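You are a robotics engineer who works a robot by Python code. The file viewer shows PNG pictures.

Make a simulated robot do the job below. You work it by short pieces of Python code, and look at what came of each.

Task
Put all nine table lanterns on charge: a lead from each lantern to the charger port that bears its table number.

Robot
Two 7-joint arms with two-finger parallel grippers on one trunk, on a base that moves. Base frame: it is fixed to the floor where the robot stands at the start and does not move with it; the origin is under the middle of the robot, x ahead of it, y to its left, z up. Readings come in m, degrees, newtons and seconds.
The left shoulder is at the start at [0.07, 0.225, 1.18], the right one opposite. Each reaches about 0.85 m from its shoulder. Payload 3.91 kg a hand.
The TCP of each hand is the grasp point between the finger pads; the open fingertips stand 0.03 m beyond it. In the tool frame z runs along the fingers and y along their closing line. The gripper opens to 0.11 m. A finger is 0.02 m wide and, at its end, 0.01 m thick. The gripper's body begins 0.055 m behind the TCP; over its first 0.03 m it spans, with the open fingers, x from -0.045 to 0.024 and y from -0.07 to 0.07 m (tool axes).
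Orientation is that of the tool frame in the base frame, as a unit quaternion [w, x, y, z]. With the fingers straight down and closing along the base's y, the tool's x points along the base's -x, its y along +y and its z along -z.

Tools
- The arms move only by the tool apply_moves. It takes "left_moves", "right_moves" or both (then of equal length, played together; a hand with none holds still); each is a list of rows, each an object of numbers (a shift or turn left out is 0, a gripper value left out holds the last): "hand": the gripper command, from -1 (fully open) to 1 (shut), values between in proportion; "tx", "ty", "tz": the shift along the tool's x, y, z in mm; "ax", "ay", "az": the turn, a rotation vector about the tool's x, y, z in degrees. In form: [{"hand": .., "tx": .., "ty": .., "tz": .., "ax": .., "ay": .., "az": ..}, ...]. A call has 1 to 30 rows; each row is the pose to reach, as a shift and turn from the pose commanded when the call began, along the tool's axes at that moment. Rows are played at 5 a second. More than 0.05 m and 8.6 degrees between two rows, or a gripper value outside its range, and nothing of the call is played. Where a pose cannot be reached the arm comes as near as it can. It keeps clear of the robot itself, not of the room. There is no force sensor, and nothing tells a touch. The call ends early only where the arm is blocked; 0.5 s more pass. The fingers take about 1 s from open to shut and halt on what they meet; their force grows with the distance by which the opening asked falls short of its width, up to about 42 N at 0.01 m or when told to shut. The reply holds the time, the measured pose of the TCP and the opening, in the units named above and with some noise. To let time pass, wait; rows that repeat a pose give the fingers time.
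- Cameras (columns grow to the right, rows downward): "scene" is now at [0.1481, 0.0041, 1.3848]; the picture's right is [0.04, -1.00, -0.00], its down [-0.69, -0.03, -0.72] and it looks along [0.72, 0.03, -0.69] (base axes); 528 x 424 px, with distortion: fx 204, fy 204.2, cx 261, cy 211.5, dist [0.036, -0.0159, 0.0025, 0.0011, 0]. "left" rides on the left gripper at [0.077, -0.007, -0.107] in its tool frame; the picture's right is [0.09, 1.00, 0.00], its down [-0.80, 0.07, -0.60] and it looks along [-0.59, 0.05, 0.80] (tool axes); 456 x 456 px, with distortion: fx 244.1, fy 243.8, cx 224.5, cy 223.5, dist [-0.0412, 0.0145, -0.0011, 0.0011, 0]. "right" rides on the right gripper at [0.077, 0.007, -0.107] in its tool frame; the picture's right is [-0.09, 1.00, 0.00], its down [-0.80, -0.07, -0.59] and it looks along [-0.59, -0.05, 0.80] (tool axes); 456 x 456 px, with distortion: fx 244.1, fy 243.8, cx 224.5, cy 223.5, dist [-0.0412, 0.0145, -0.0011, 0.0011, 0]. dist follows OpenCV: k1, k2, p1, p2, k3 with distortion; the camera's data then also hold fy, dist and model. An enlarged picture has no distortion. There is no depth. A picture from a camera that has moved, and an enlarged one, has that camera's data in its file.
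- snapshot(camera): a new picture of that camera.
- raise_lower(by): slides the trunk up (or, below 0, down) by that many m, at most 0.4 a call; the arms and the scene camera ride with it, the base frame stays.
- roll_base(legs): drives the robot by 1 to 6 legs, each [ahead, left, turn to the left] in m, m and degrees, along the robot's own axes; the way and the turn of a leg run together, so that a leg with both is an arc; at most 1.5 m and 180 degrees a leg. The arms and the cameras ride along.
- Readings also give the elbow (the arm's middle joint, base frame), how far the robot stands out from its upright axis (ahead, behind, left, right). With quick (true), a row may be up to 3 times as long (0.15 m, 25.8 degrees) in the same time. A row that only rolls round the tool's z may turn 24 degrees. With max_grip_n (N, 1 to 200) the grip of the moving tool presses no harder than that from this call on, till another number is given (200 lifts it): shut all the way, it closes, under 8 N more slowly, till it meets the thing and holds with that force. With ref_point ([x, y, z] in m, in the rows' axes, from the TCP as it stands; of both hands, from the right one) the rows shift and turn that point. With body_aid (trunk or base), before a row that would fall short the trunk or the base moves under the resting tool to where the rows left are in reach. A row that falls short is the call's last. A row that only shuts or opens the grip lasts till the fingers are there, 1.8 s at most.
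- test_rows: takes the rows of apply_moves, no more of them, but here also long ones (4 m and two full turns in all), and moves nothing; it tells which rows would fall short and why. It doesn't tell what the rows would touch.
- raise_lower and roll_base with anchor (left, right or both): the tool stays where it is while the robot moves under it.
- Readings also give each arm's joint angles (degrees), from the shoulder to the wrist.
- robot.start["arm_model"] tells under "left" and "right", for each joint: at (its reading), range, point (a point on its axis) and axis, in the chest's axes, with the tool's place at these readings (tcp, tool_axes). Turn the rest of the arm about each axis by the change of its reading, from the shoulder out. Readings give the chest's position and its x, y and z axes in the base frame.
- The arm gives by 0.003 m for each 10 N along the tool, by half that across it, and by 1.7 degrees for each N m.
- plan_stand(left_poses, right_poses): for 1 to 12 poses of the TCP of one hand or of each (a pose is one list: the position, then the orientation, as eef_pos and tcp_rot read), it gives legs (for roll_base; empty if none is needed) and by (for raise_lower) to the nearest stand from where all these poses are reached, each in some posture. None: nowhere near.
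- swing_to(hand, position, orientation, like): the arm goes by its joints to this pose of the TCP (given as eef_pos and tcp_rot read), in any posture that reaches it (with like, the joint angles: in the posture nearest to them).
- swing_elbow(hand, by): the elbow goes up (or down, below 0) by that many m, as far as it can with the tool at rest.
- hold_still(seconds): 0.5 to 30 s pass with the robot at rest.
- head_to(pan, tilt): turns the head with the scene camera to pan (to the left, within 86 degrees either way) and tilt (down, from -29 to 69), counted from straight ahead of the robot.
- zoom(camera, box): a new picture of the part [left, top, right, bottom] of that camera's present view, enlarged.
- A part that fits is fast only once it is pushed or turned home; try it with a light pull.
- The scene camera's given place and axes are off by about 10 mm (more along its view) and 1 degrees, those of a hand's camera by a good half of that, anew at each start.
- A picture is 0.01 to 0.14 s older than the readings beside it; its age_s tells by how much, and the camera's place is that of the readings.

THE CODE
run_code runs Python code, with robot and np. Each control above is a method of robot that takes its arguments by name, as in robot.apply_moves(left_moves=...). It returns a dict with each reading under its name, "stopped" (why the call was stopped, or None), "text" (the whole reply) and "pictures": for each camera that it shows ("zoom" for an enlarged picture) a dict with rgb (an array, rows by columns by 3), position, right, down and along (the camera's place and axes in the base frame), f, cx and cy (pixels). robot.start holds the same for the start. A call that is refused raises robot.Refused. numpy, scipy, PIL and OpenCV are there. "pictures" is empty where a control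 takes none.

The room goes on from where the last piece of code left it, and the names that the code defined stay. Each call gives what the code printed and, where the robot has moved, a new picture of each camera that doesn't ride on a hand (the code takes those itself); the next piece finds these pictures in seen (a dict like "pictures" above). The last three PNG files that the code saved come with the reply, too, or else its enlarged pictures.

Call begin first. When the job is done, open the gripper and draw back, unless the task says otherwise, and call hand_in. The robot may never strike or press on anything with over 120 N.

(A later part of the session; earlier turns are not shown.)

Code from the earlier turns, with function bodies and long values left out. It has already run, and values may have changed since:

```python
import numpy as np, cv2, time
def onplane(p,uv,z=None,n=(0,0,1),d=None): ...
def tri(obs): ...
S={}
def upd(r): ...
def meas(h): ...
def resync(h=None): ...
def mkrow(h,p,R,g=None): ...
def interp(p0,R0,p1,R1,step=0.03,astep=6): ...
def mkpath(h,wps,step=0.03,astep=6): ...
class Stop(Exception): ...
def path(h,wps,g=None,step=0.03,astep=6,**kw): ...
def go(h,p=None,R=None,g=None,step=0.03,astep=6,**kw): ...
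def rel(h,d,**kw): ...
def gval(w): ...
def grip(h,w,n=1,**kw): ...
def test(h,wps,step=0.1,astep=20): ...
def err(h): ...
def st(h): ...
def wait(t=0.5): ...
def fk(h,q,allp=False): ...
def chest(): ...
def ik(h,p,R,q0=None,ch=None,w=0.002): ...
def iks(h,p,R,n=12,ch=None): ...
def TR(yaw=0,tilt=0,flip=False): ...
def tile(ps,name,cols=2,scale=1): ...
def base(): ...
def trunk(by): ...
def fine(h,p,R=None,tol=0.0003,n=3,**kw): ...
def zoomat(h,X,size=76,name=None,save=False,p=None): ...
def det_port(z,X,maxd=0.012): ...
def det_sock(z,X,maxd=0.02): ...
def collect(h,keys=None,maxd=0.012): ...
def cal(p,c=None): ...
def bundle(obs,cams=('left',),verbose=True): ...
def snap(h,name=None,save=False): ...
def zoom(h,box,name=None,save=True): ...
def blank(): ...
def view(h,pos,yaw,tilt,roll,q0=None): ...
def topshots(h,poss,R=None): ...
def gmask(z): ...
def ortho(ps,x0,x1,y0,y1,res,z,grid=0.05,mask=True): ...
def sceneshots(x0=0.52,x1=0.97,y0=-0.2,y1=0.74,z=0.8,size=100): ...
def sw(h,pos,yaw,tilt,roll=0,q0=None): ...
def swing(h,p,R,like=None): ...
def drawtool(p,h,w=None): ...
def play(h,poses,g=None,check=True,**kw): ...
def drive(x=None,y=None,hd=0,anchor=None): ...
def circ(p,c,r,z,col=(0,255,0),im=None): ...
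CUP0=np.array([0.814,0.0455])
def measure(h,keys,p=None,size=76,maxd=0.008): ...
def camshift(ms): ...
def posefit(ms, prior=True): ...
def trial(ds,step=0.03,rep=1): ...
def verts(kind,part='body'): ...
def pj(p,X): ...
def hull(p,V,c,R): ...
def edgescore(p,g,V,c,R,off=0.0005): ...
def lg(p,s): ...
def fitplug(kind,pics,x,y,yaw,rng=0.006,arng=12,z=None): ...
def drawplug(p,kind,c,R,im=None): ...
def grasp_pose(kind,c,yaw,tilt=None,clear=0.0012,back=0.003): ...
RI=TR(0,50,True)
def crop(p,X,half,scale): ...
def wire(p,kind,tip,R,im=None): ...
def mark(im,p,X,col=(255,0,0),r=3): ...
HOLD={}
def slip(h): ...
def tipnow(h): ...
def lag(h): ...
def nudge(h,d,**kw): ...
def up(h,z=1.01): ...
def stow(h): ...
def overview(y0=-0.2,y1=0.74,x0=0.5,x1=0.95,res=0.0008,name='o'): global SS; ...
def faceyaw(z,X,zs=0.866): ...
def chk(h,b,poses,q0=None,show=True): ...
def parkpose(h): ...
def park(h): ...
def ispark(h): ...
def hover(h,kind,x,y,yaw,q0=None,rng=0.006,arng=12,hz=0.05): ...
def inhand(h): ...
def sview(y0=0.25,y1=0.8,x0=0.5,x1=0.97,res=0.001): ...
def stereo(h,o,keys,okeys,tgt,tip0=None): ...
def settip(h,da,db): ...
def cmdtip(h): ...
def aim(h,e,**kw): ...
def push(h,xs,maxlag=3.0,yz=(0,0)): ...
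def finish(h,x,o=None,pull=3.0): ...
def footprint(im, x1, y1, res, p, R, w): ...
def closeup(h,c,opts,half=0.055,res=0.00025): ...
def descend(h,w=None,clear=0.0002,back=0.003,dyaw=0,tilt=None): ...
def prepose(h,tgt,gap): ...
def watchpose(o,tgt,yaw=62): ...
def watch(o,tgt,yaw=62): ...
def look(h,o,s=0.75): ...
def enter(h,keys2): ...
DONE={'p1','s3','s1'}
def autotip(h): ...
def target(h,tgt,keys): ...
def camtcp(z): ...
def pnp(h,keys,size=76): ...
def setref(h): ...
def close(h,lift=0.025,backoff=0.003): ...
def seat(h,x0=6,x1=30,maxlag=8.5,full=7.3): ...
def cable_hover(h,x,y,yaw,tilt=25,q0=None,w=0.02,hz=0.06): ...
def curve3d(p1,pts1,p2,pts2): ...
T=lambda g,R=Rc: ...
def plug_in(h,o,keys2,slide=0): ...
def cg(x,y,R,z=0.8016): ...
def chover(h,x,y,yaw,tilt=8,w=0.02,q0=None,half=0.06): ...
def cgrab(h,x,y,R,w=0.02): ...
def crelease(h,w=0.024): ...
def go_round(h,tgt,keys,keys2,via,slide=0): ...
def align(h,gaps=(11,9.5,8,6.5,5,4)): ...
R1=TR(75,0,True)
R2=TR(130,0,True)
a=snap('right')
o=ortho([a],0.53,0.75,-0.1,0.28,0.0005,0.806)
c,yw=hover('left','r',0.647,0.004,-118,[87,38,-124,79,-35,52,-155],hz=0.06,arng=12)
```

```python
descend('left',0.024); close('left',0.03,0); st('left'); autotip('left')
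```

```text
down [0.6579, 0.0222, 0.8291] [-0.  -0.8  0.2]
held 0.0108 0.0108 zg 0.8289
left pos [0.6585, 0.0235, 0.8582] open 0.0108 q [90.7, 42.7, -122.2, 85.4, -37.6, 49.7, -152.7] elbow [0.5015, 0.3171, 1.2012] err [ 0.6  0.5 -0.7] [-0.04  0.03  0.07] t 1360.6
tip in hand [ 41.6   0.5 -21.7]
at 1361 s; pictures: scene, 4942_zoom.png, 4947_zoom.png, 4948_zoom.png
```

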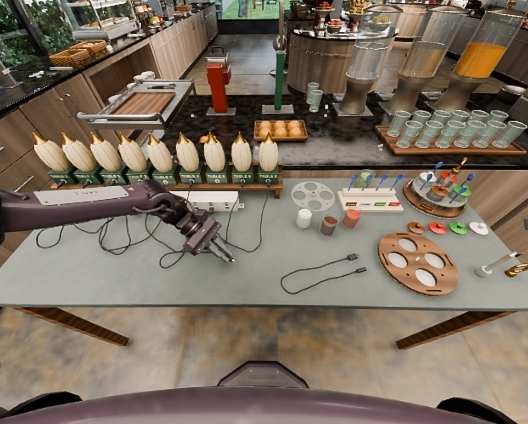

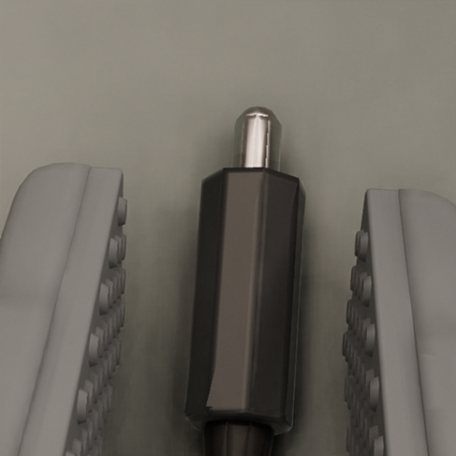

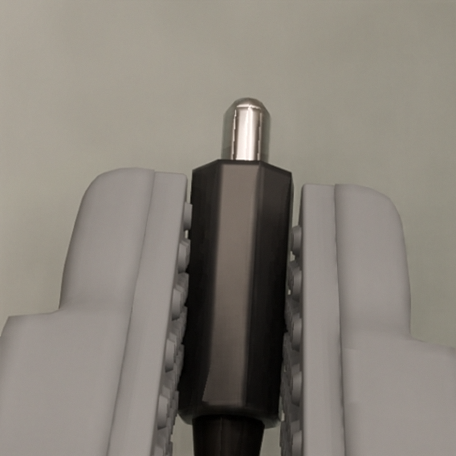

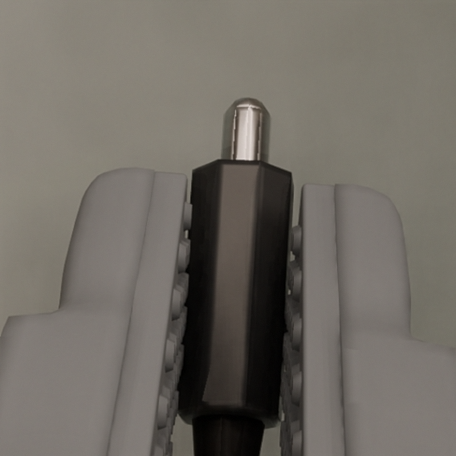

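```python
path('left',[(np.array([0.645,0.05,0.92]),TR(-95,50,True)),(np.array([0.62,0.16,0.96]),TR(-50,50,True)),(np.array([0.66,0.27,0.96]),TR(-10,50,True)),(np.array([0.76,0.28,0.95]),RI)],step=0.02,astep=6)
st('left')
drive(0.2,0.08,anchor='left')
a=snap('left'); z=zoom('scene',[130,120,370,312],save=False); tile([a],'a',1,1.3); tile([z],'b',1,1.5)
```

```text
left pos [0.7607, 0.2808, 0.9502] open 0.0108 q [91.6, 85.3, -108.5, 112.9, -25.5, -24.5, -77.3] elbow [0.312, 0.4209, 1.1991] err [0.7 0.8 0.2] [ 0.1  -0.05  0.05] t 1366.1
at 1371 s; pictures: scene, a.png, b.png
```

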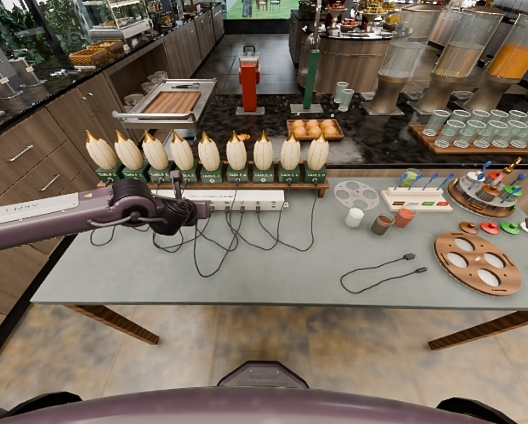

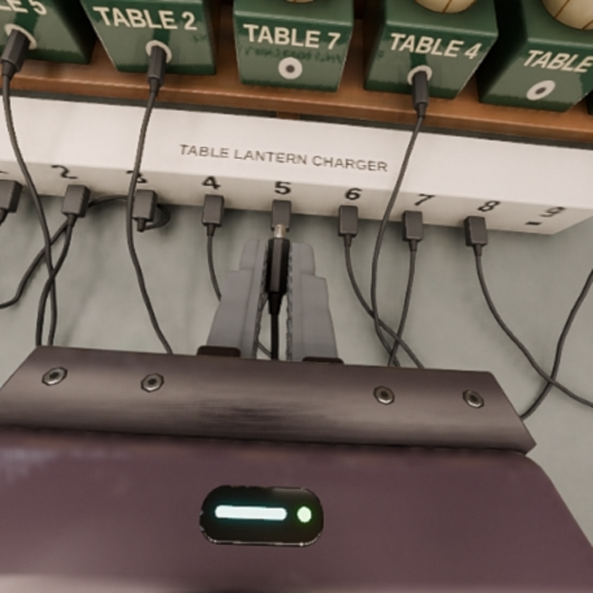

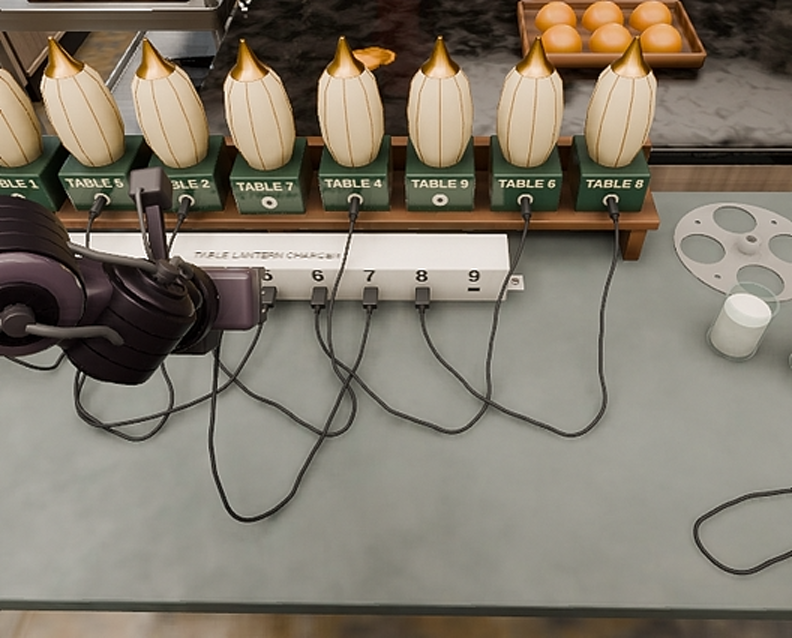

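```python
p,R=prepose('left','s7',0.016)
path('left',[(np.array([0.84,0.28,0.932]),R),(p,R)],step=0.02); st('left')
watch('right','s7'); st('right')
target('left','s7',['s7'])
stereo('left','right',['s7'],['s7','s9'],'s7',HOLD['left']['tip'])
```

```text
left pos [0.8911, 0.278, 0.9137] open 0.0108 q [85.6, 41.6, -105.5, 85.4, -29.6, -33.3, -60.2] elbow [0.5014, 0.4898, 1.1832] err [ 0.7 -1.8  1.8] [ 0.15  0.05 -0.06] t 1372.7
right pos [0.8354, 0.1253, 0.9536] open 0.0895 q [57.4, 32.2, -79.9, 79.0, -0.4, 15.6, -118.3] elbow [0.494, -0.2881, 1.0642] err [ 0.4 -0.  -1.4] [ 0.07 -0.09  0.07] t 1377.7
['s7'] [0.] [-1.  -0.1 -0.5] [-0.    0.01 -0.  ]
['s7', 's9'] [0.01 0.01] [ 0.2 -0.3  1.3] [ 0.02 -0.01 -0.01]
tip [-16.1658   0.8092   0.462 ]
at 1378 s; pictures: scene, a.png
```

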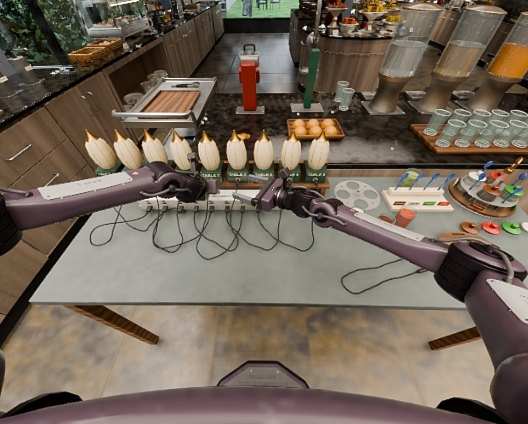

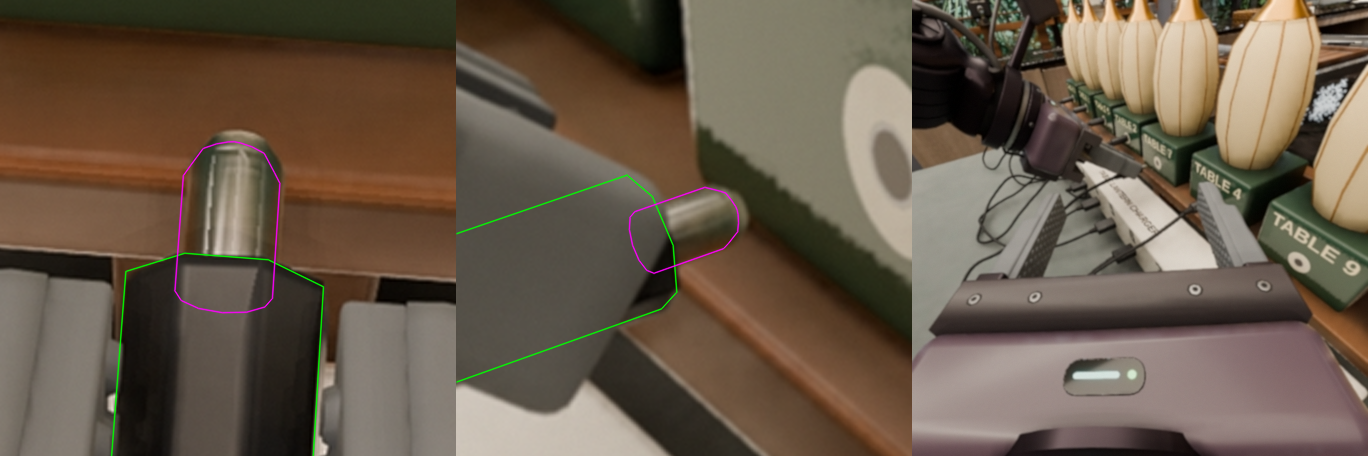

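```python
settip('left',(4,-9),(8,1))
target('left','s7',['s7'])
plug_in('left','right',[],6.5)
```

```text
res [0.0, 0.0] tip in hand [ 42.2848   0.3072 -21.9867] rel [-15.4811   0.6152   0.22  ] zg 0.8289440727217859
 align [[-11.7, -0.7, 0.8], [-10.0, -0.5, -0.2], [-7.6, -0.4, -0.6], [-6.8, -0.0, 0.1], [-4.2, -0.4, -1.2], [-3.3, -1.0, 1.4]] lag0 [ 0.4  0.1 -0.7] []
 push -1.5:(-0.2 -0.3 0.9) 0.0:(1.3 -0.0 -0.0) 1.5:(1.3 -1.0 0.9) 3.0:(3.2 0.2 0.4) 4.5:(3.6 -0.2 0.3)
 seat 6.0:(4.8 -0.3 0.7) 7.5:(5.6 0.0 0.4) 9.0:(5.9 -0.1 0.2) 10.5:(9.3 -0.0 0.5) 12.0:(9.6 0.1 0.3) 13.5:(10.8 -0.8 -0.0) 15.0:(12.4 0.3 -0.3) 16.5:(13.5 -0.2 0.3) 18.0:(14.2 0.0 1.0) 19.5:(16.0 -0.3 0.8) 21.0:(16.0 -0.3 0.8) 22.5:(16.6 0.2 0.0) 24.0:(17.0 0.1 -0.1) 25.5:(16.8 0.7 -0.1)
 push 18.8:(16.4 0.4 0.4) 15.8:(16.7 0.3 0.3) 13.8:(16.5 0.4 0.6)
 push 16.8:(16.4 0.1 0.2) 20.3:(16.8 0.6 1.0) 17.5:(16.1 0.8 0.2)
at 1396 s; pictures: scene, a.png
```

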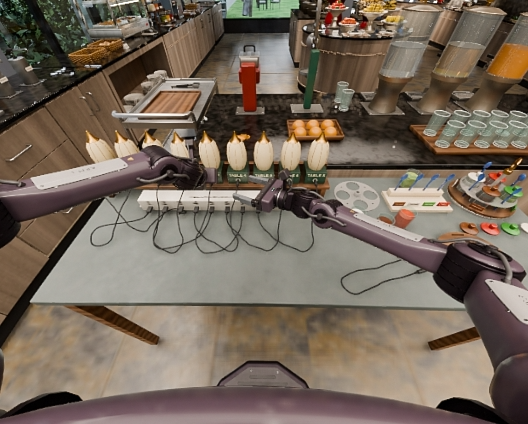

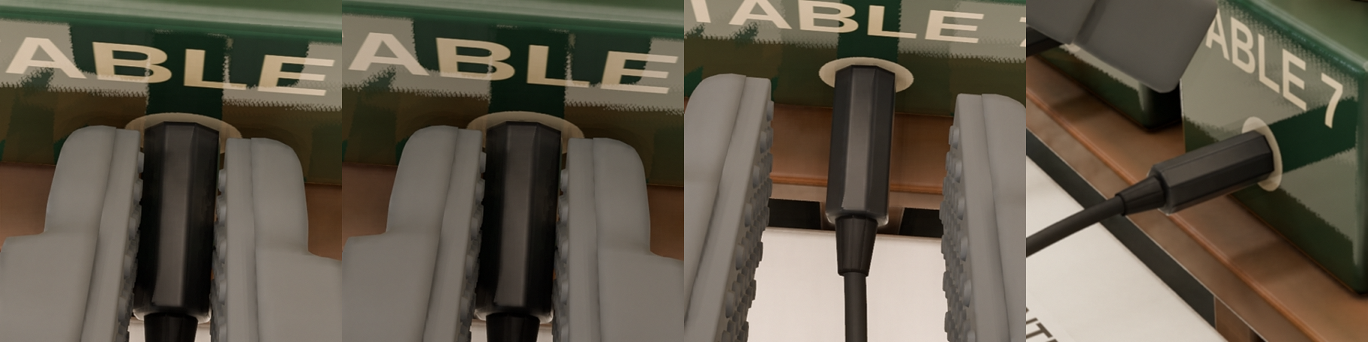

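```python
stow('left'); stow('right')
drive(0.2,-0.55)
sview(-0.6,0.1,0.5,0.95,0.0006)
```

```text
at 1410 s; pictures: scene, 5151_zoom.png, 5152_zoom.png, 5153_zoom.png
```

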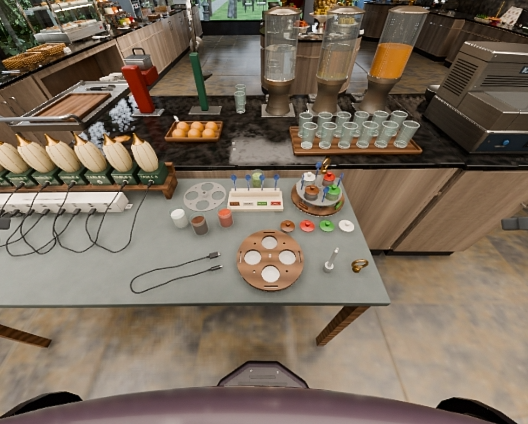

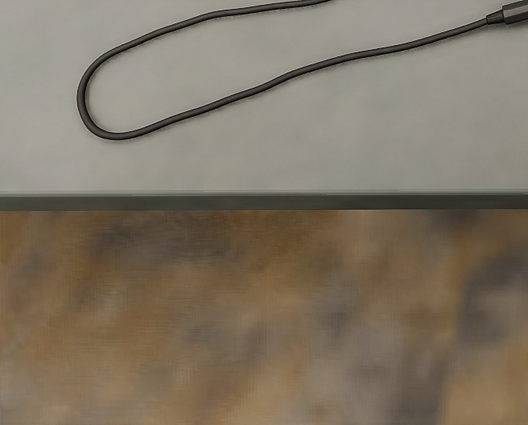

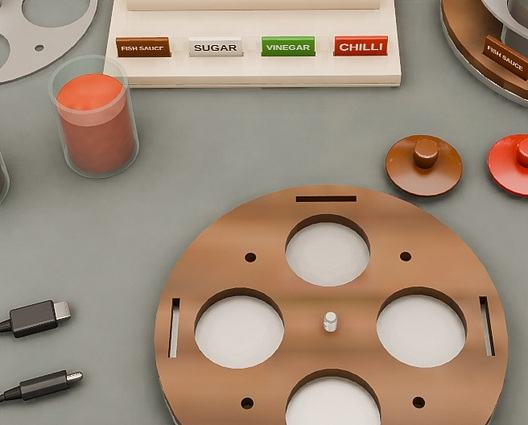

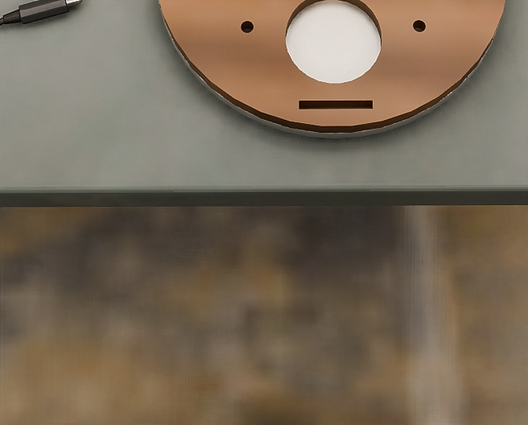

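```python
c,yw=hover('left','f',0.679,-0.40,-78,[80,60,-95,95,-30,30,-140],hz=0.06,arng=12); print(c,yw); st('left')
closeup('left',c,[('f',yw,50,0.003,0.028)])
```

```text
fit [ 0.6764 -0.3961  0.8062] -72.8 0.25 q [51.1, 68.0, -68.4, 103.3, -44.2, 20.3, -135.4]
[ 0.6764 -0.3961  0.8062] -72.79076918799511
left pos [0.6744, -0.3808, 0.8893] open 0.0698 q [51.1, 68.0, -68.4, 103.3, -44.2, 20.3, -135.4] elbow [0.3795, -0.0565, 1.1301] err [-0.5  0.1  0.6] [0.03 0.14 0.2 ] t 1414.5
at 1415 s; pictures: scene, a.png
```

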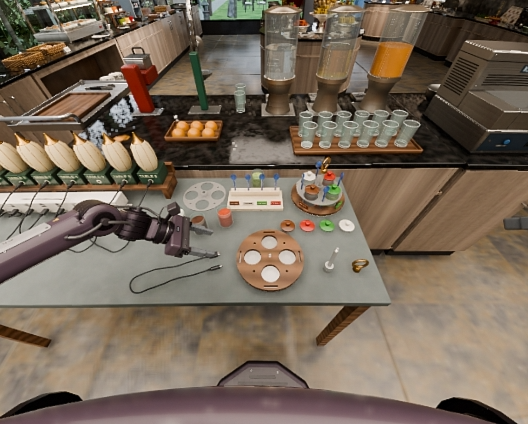

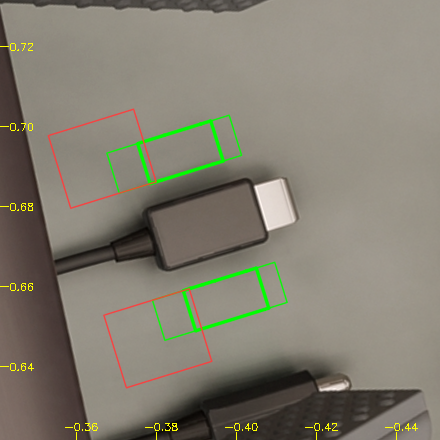

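```python
descend('left',0.028); close('left',0.03,0); st('left'); autotip('left')
HOLD['left']['tip']=HOLD['left']['tip']+RI.T@np.array([0.0005,0,-0.0002])
print(RI@HOLD['left']['tip']*1000)
```

```text
down [0.6704, -0.3767, 0.8286] [-0.1 -0.6 -0.3]
held 0.0155 0.0155 zg 0.8289
left pos [0.6702, -0.3767, 0.8587] open 0.0155 q [45.7, 68.9, -68.9, 104.0, -37.3, 16.2, -134.1] elbow [0.366, -0.0558, 1.1277] err [-0.3 -0.6 -0.2] [ 0.34  0.06 -0.13] t 1420.4
tip in hand [ 39.7   0.3 -23.3]
[ 40.2      0.25   -23.5441]
at 1420 s; pictures: scene, 5173_zoom.png, 5178_zoom.png, 5179_zoom.png
```

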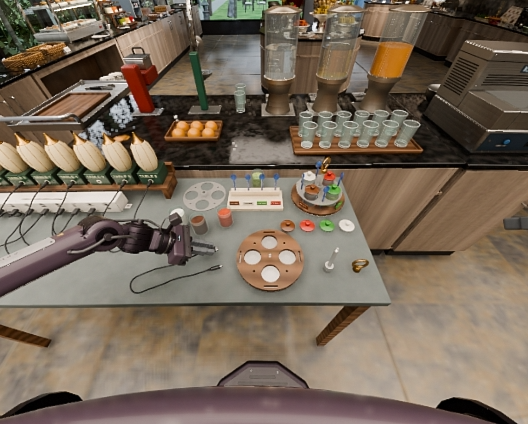

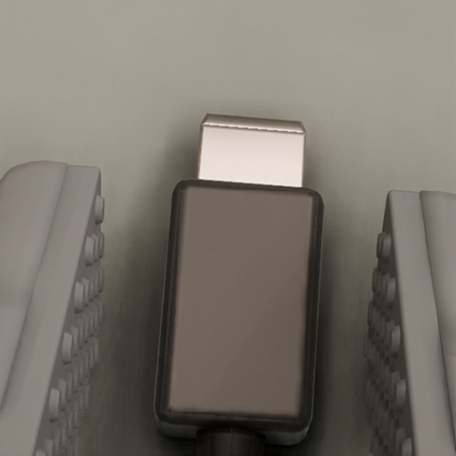

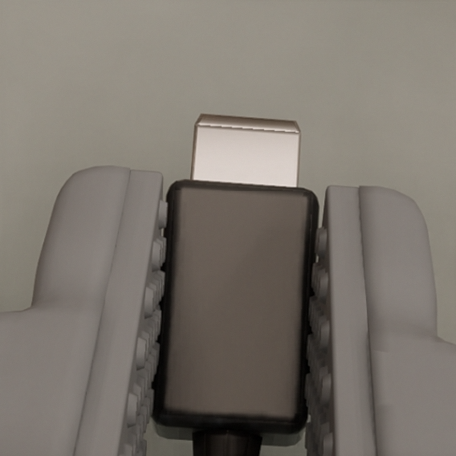

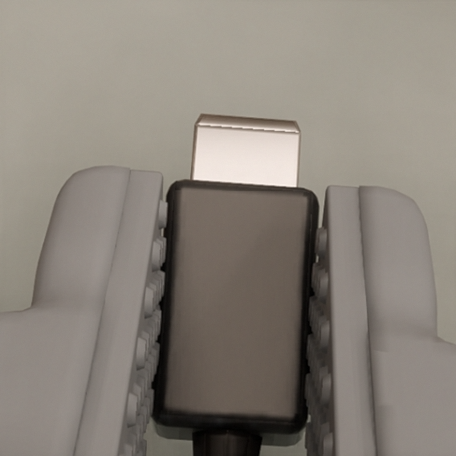

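```python
path('left',[(np.array([0.675,-0.35,0.92]),TR(-70,50,True)),(np.array([0.685,-0.27,0.985]),TR(-55,50,True))],step=0.015,astep=5)
st('left')
z=zoom('scene',[90,180,290,340],save=False); tile([z],'b',1,1.5)
```

```text
left pos [0.6854, -0.269, 0.9847] open 0.0155 q [49.6, 90.6, -59.3, 114.1, -36.7, 20.7, -114.0] elbow [0.2898, -0.0269, 1.2083] err [ 0.4  1.  -0.3] [ 0.15  0.2  -0.03] t 1423.2
at 1423 s; pictures: scene, b.png
```

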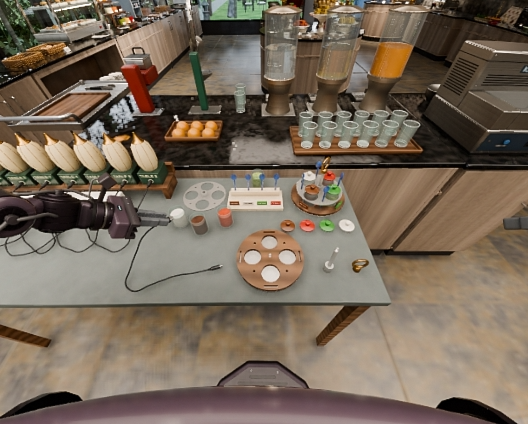

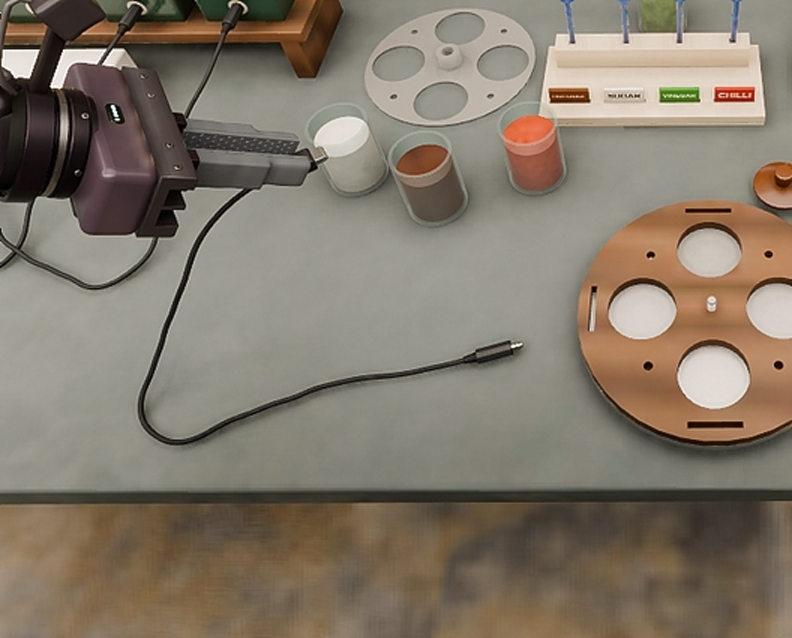

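```python
path('left',[(np.array([0.745,-0.19,0.98]),TR(-35,50,True))],step=0.015,astep=5)
drive(0.2,-0.31)
st('left')
path('left',[(np.array([0.76,0.06,0.94]),TR(-10,50,True))],step=0.015,astep=5)
drive(0.2,-0.17,anchor='left')
z=zoom('scene',[130,170,350,340],save=False); tile([z],'b',1,1.5)
a=snap('left'); tile([a],'a',1,1.3)
```

```text
left pos [0.7444, 0.0539, 0.9806] open 0.0155 q [48.5, 88.9, -58.6, 104.9, -32.5, 12.1, -104.7] elbow [0.2948, 0.2123, 1.2025] err [0. 0. 0.] [0. 0. 0.] t 1432.8
at 1438 s; pictures: scene, b.png, a.png
```

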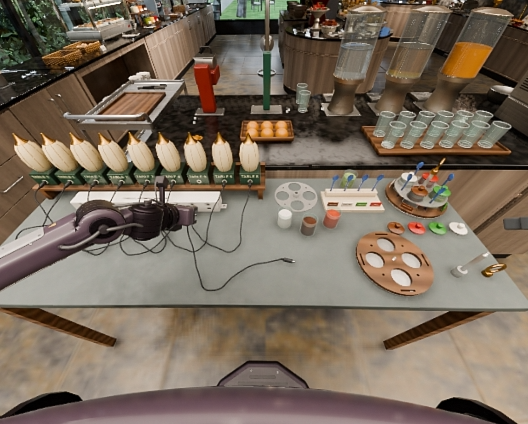

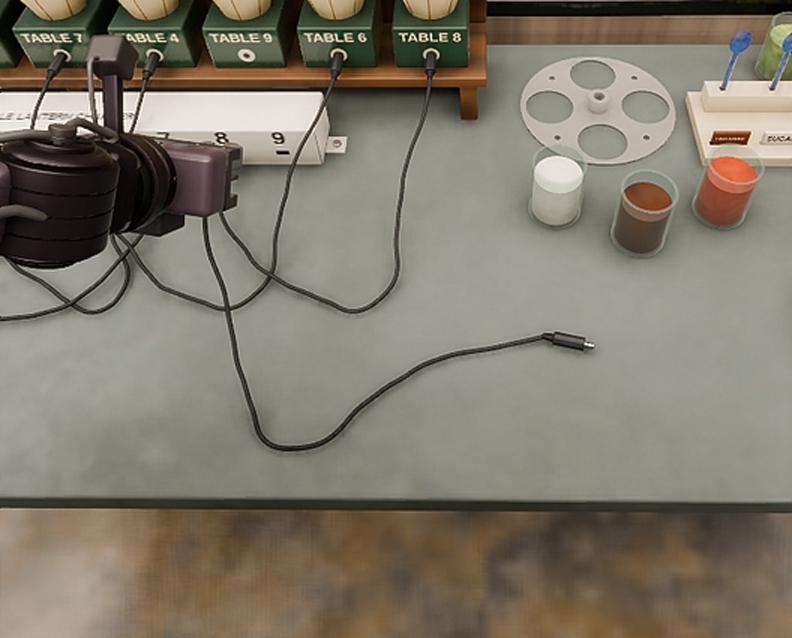

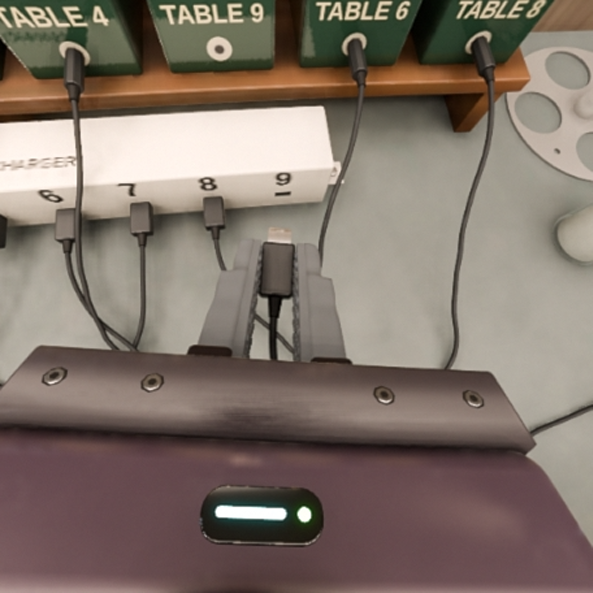

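```python
p,R=prepose('left','p9',0.012); print(p)
path('left',[(np.array([0.805,0.048,0.91]),R),(p+[-0.004,0.005,0.012],R),(p,R)],step=0.012,astep=5); st('left')
watch('right','p9'); st('right')
target('left','p9',['p9'])
stereo('left','right',['p9','s9'],['p9','s9'],'p9',HOLD['left']['tip'])
```

```text
[0.8216 0.0391 0.8458]
left pos [0.8227, 0.0386, 0.8457] open 0.0155 q [45.4, 50.5, -69.9, 96.9, -15.8, -45.9, -91.6] elbow [0.4207, 0.2744, 1.0689] err [ 1.1 -0.5 -0.1] [ 0.15  0.1  -0.06] t 1441.2
right pos [0.7851, -0.1256, 0.911] open 0.0895 q [50.2, 35.9, -80.8, 86.6, 2.0, 12.1, -123.4] elbow [0.47, -0.5575, 1.0503] err [0.1 0.1 1. ] [-0.    0.14  0.14] t 1445.8
['p9'] [0.] [-0.4  0.8 -0.2] [0. 0. 0.]
['p9', 's9'] [0.09 0.09] [-0.3  0.3  0.1] [ 0.03  0.07 -0.07]
tip [-12.7952   0.1832  -1.2066]
at 1446 s; pictures: scene, a.png
```

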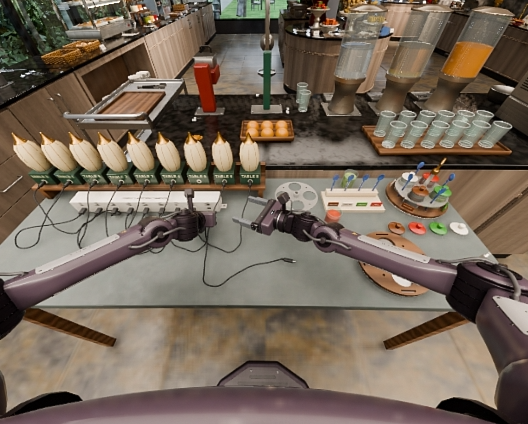

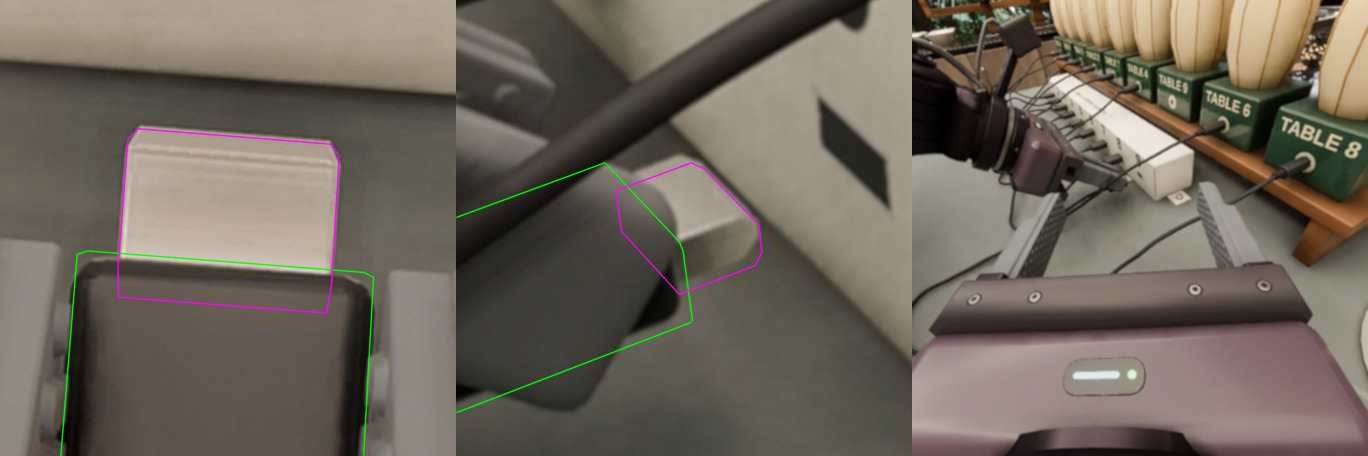

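```python
settip('left',(0,-1),(-4,-4))
target('left','p9',['p9'])
plug_in('left','right',[],0)
```

```text
res [0.07, 0.07] tip in hand [ 39.9224   0.2625 -22.9542] rel [-13.0719   0.1969  -0.6162] zg 0.8289440727217859
 align [[-10.5, -0.2, -1.7], [-9.1, -0.6, 0.3], [-7.4, 0.1, -0.4], [-6.9, 0.7, 0.8], [-4.7, -0.4, -0.2], [-3.9, 0.0, 0.2]] lag0 [0.3 0.  1.9] ['p9']
 push -1.5:(-0.9 1.2 0.2) 0.0:(0.5 -0.7 -0.0) 1.5:(0.1 -0.6 0.2) 3.0:(3.2 0.2 0.0) 4.5:(3.7 0.2 -0.0)
 seat 6.0:(4.3 0.1 -0.4) 7.5:(4.6 -0.8 0.3) 9.0:(4.9 -0.8 0.4) 10.5:(6.3 -0.3 0.2) 12.0:(8.5 0.0 0.1) 13.5:(9.0 0.1 0.1) 15.0:(10.3 -0.7 -0.3) 16.5:(10.3 -0.7 -0.3) 18.0:(9.9 -0.6 -0.2)
 push 11.9:(10.3 -0.4 0.1) 8.9:(9.7 -0.5 0.8) 6.9:(10.1 -0.6 -0.3)
 push 9.9:(9.7 0.1 -0.2) 13.4:(10.1 0.1 -0.2) 10.6:(10.1 0.0 -0.2)
at 1461 s; pictures: scene, a.png
```

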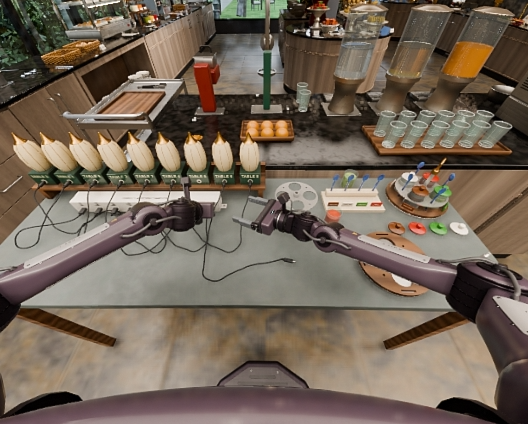

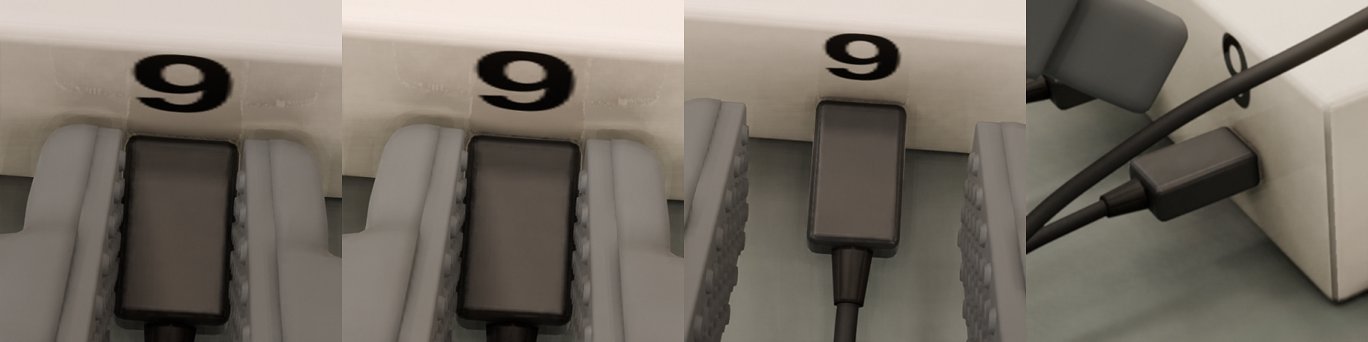

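```python
overview(-0.5,0.3,0.5,0.95,0.0006)
```

```text
at 1472 s; pictures: scene, o.png
```

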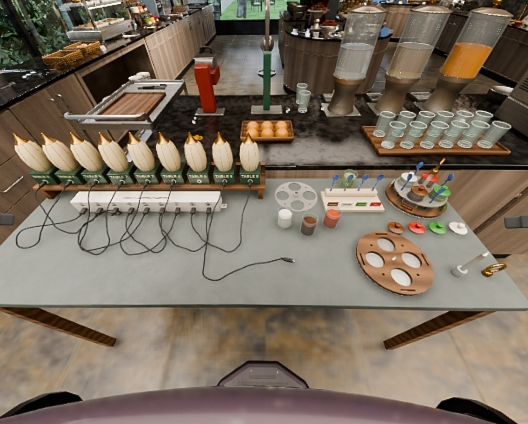

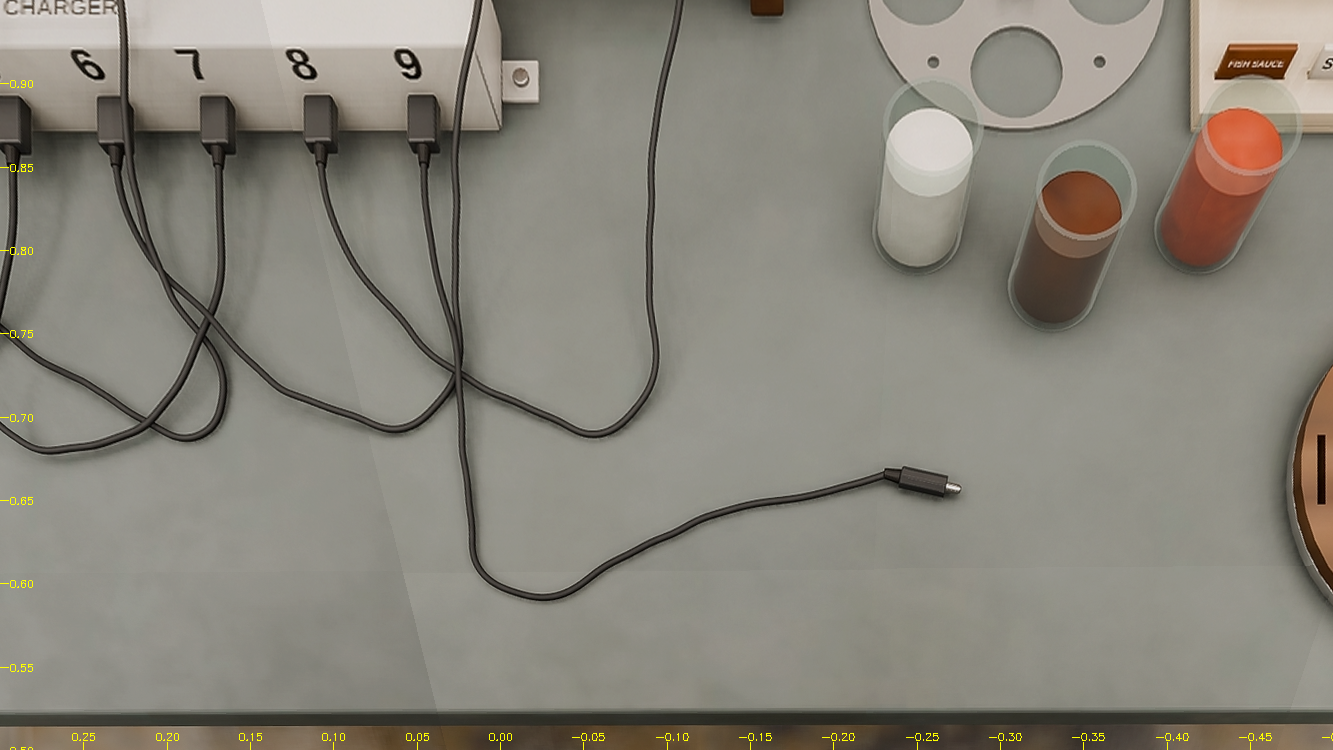

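```python
drive(0.2,-0.37)
c,yw=hover('left','r',0.660,-0.253,-103,[82,45,-116,84,-37,44,-150],hz=0.06,arng=12); print(c,yw); st('left')
closeup('left',c,[('r',yw,50,0.003,0.022)])
```

```text
fit [ 0.6619 -0.2532  0.8073] -102.6 0.53 q [86.0, 53.6, -109.7, 92.9, -41.1, 40.2, -145.0]
[ 0.6619 -0.2532  0.8073] -102.58570404019366
left pos [0.6646, -0.2338, 0.887] open 0.0694 q [86.0, 53.6, -109.7, 92.9, -41.1, 40.2, -145.0] elbow [0.4551, 0.0871, 1.1904] err [ 0.2  0.1 -1.7] [0.2  0.08 0.15] t 1479.3
at 1479 s; pictures: scene, a.png
```

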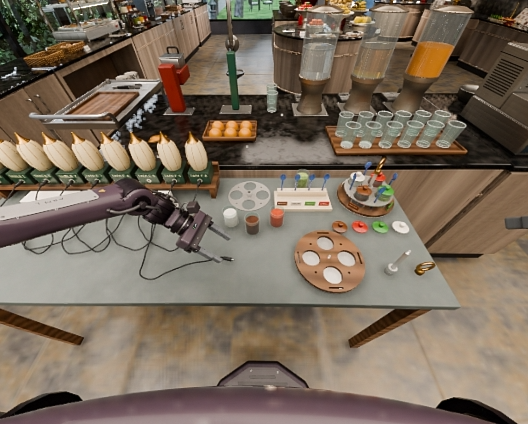

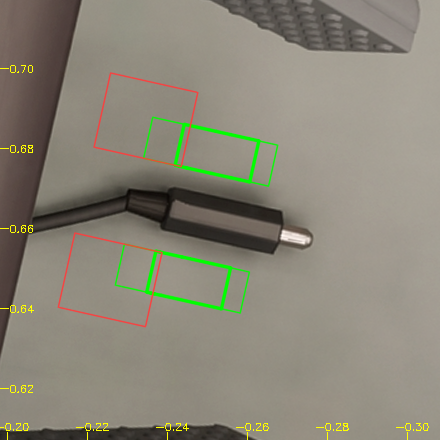

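```python
descend('left',0.023); close('left',0.03,0); st('left'); autotip('left')
a0=HOLD['left']['ims'][-1] if 'ims' in HOLD['left'] else None
path('left',[(np.array([0.675,-0.21,0.92]),TR(-85,50,True)),(np.array([0.72,-0.14,0.97]),TR(-45,50,True)),(np.array([0.76,-0.08,0.98]),TR(-15,50,True))],step=0.015,astep=5)
st('left')
z=zoom('scene',[90,160,310,330],save=False); tile([z],'b',1,1.5)
a=snap('left'); tile([a],'a',1,1.3)
```

```text
down [0.6667, -0.2346, 0.8281] [ 0.7 -0.2 -0.8]
held 0.01 0.0099 zg 0.8289
left pos [0.6654, -0.2355, 0.8593] open 0.0099 q [82.4, 51.8, -110.1, 89.9, -38.6, 39.7, -146.5] elbow [0.4622, 0.081, 1.1762] err [-0.6 -1.1  0.4] [-0.1   0.02  0.08] t 1484.7
tip in hand [ 42.5   0.3 -21.7]
left pos [0.7601, -0.0795, 0.9816] open 0.0099 q [81.8, 80.0, -92.6, 116.2, -31.5, -19.5, -81.2] elbow [0.3365, 0.1479, 1.1986] err [0.1 0.5 1.6] [ 0.01  0.13 -0.22] t 1488.9
at 1489 s; pictures: scene, b.png, a.png
```

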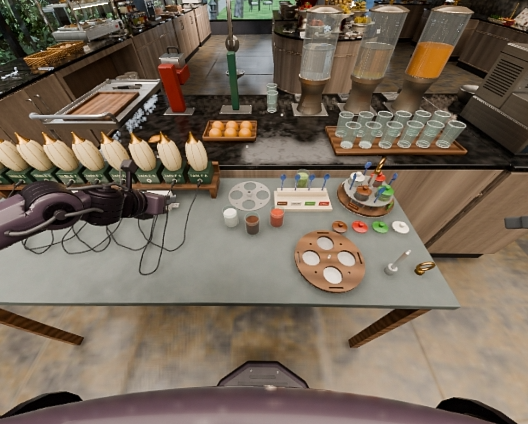

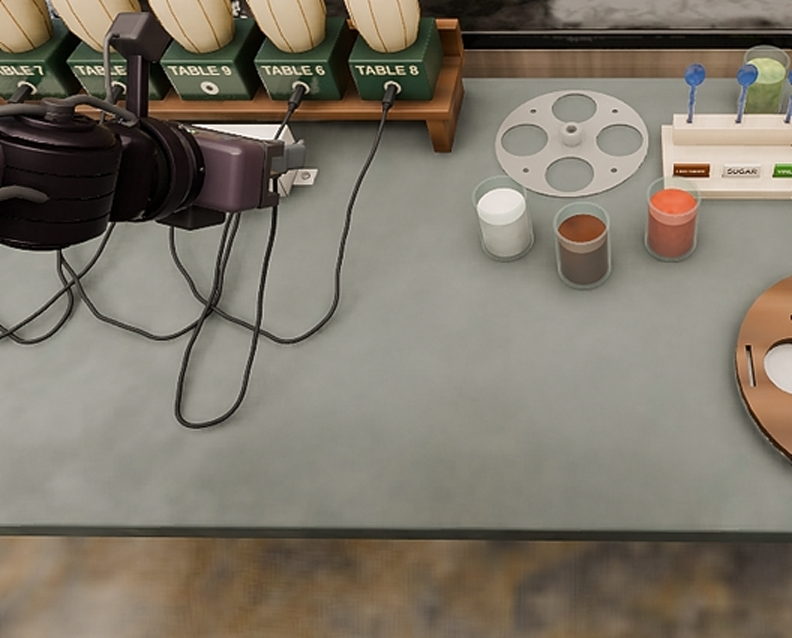

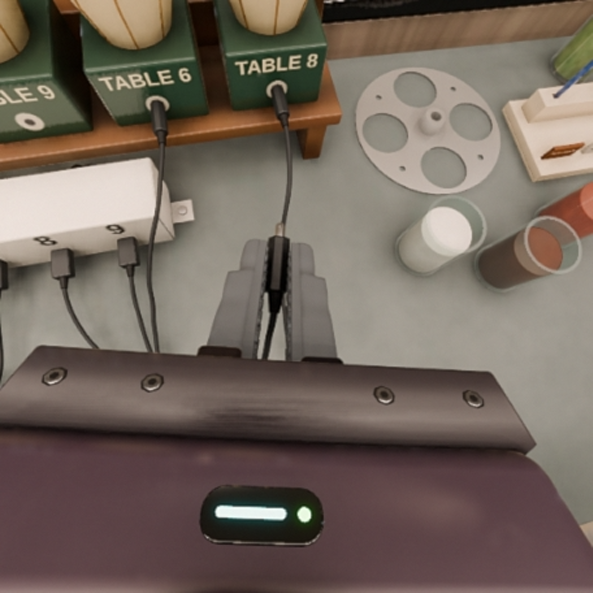

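```python
go('left',np.array([0.75,-0.06,0.99]),TR(0,50,True),step=0.015)
drive(0.2,-0.02)
st('left')
z=zoom('scene',[130,160,350,330],save=False); tile([z],'b',1,1.5)
```

```text
left pos [0.753, 0.2872, 0.99] open 0.0099 q [82.3, 79.6, -90.6, 120.4, -39.3, -33.8, -65.6] elbow [0.3407, 0.4963, 1.1995] err [0. 0. 0.] [0. 0. 0.] t 1493.2
at 1493 s; pictures: scene, b.png
```

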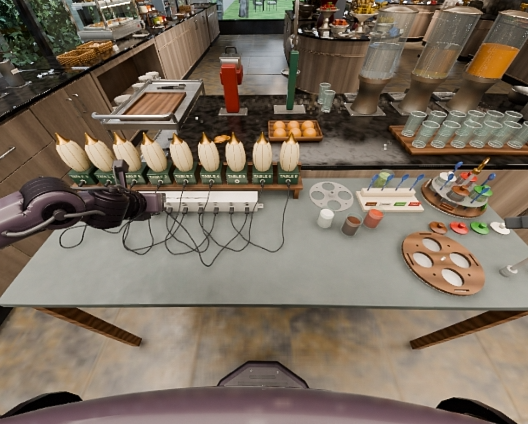

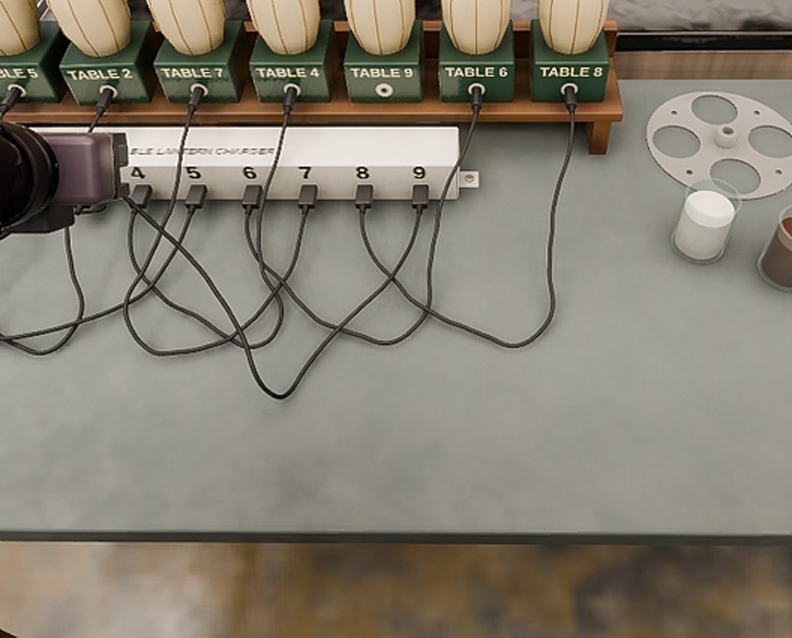

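```python
p,R=prepose('left','s9',0.016)
path('left',[(np.array([0.82,0.22,0.965]),R),(np.array([0.855,0.10,0.94]),R)],step=0.015)
drive(0.2,-0.12,anchor='left')
path('left',[(p,R)],step=0.015); st('left')
watch('right','s9'); st('right')
target('left','s9',['s9'])
stereo('left','right',['s9'],['s9'],'s9',HOLD['left']['tip'])
```

```text
left pos [0.8956, 0.0793, 0.912] open 0.0099 q [76.5, 43.5, -92.9, 85.3, -31.0, -36.7, -68.1] elbow [0.4936, 0.2979, 1.1557] err [-0.1  0.1  0. ] [ 0.26  0.1  -0.01] t 1501.5
right pos [0.8361, -0.0758, 0.9547] open 0.0895 q [56.4, 32.1, -79.3, 79.4, -0.9, 15.7, -119.1] elbow [0.4952, -0.4865, 1.0671] err [ 1.1 -0.3 -0.3] [-0.07  0.3   0.17] t 1506.8
['s9'] [0.] [-0.4  0.2 -0.2] [0. 0. 0.]
['s9'] [0.] [ 0.5 -0.4 -0.1] [-0. -0. -0.]
tip [-16.0265   1.533   -1.0287]
at 1507 s; pictures: scene, a.png
```

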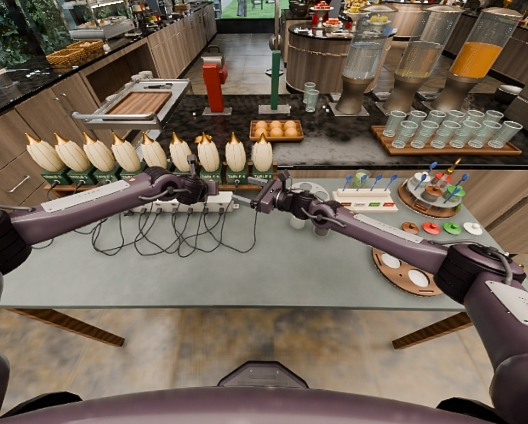

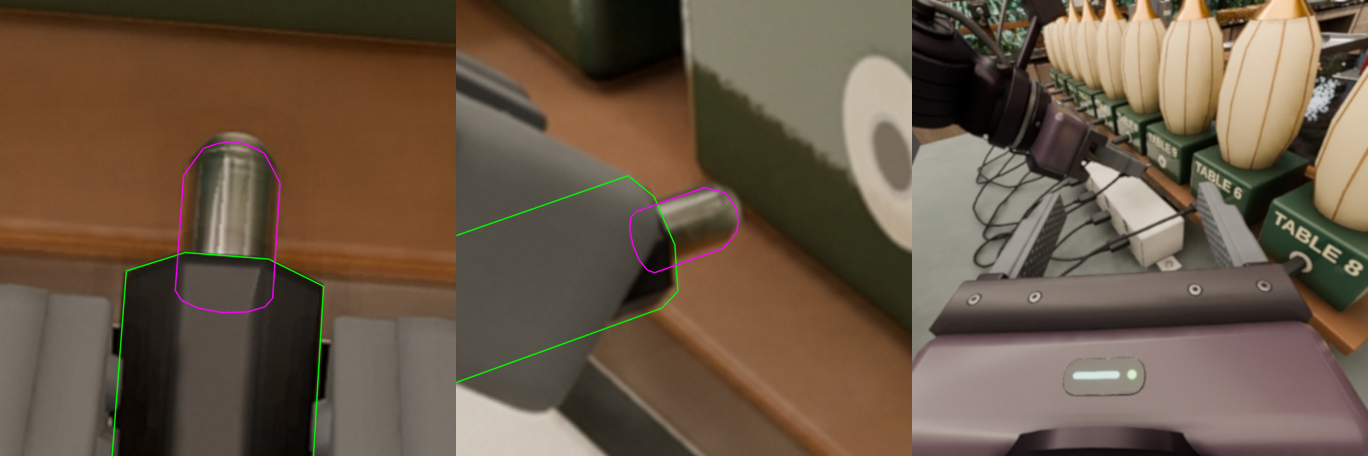

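```python
settip('left',(1,-7),(3,-2))
target('left','s9',['s9'])
plug_in('left','right',[],0)
```

```text
res [0.04, 0.04] tip in hand [ 42.8411   0.2795 -21.6296] rel [-15.6852   1.5124  -0.915 ] zg 0.8289440727217859
 align [[-11.4, -0.4, 0.3], [-10.0, -0.6, 1.1], [-7.8, -0.1, -0.7], [-6.6, -0.3, 0.4], [-5.5, 0.0, -0.4], [-3.2, -0.5, 0.2]] lag0 [ 0.3 -1.   0.6] []
 push -1.5:(-1.8 -0.2 0.3) 0.0:(0.7 0.1 0.9) 1.5:(1.2 -0.5 -0.1) 3.0:(1.7 0.1 -0.0) 4.5:(3.8 0.1 0.3)
 seat 6.0:(3.7 0.2 0.1) 7.5:(5.1 0.2 0.4) 9.0:(5.2 0.2 0.0) 10.5:(5.6 0.3 0.4) 12.0:(8.0 -0.7 0.3) 13.5:(10.2 -0.5 -0.0) 15.0:(11.3 0.0 0.2) 16.5:(11.2 0.5 0.7) 18.0:(11.0 0.7 0.7)
 push 13.0:(11.1 1.2 1.1) 10.0:(10.8 -0.3 0.5) 8.0:(10.8 0.7 0.5)
 push 11.0:(10.5 0.1 0.8) 14.5:(9.8 -0.1 0.4) 11.7:(9.8 -0.1 0.3)
at 1523 s; pictures: scene, a.png
```

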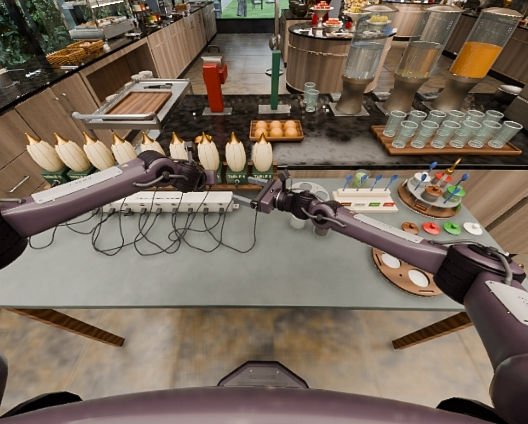

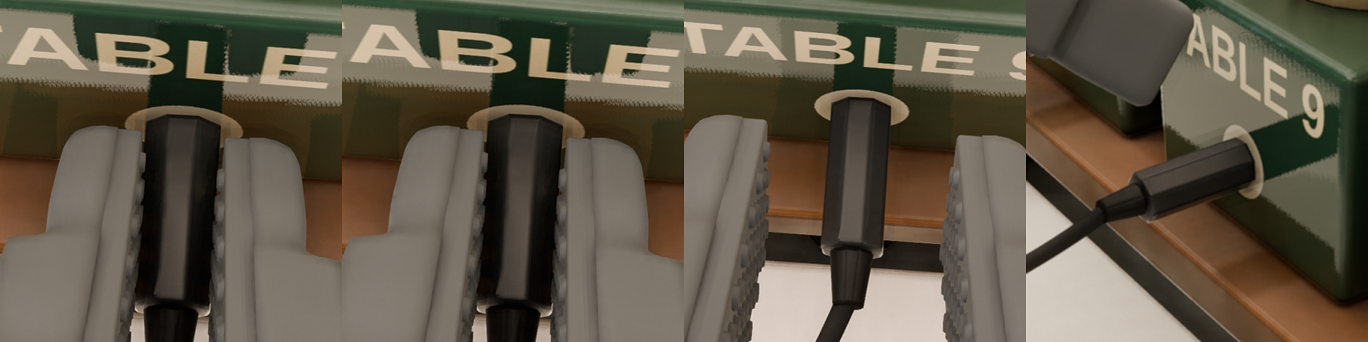

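```python
stow('left'); stow('right'); drive(0.2,0.02)
overview(-0.45,0.3,0.58,0.95,0.00055)
print(CUP0, sorted(DONE))
```

```text
[0.814  0.0455] ['p1', 'p2', 'p3', 'p4', 'p5', 'p6', 'p7', 'p8', 'p9', 's1', 's2', 's3', 's4', 's5', 's6', 's7', 's8', 's9']
at 1536 s; pictures: scene, o.png
```

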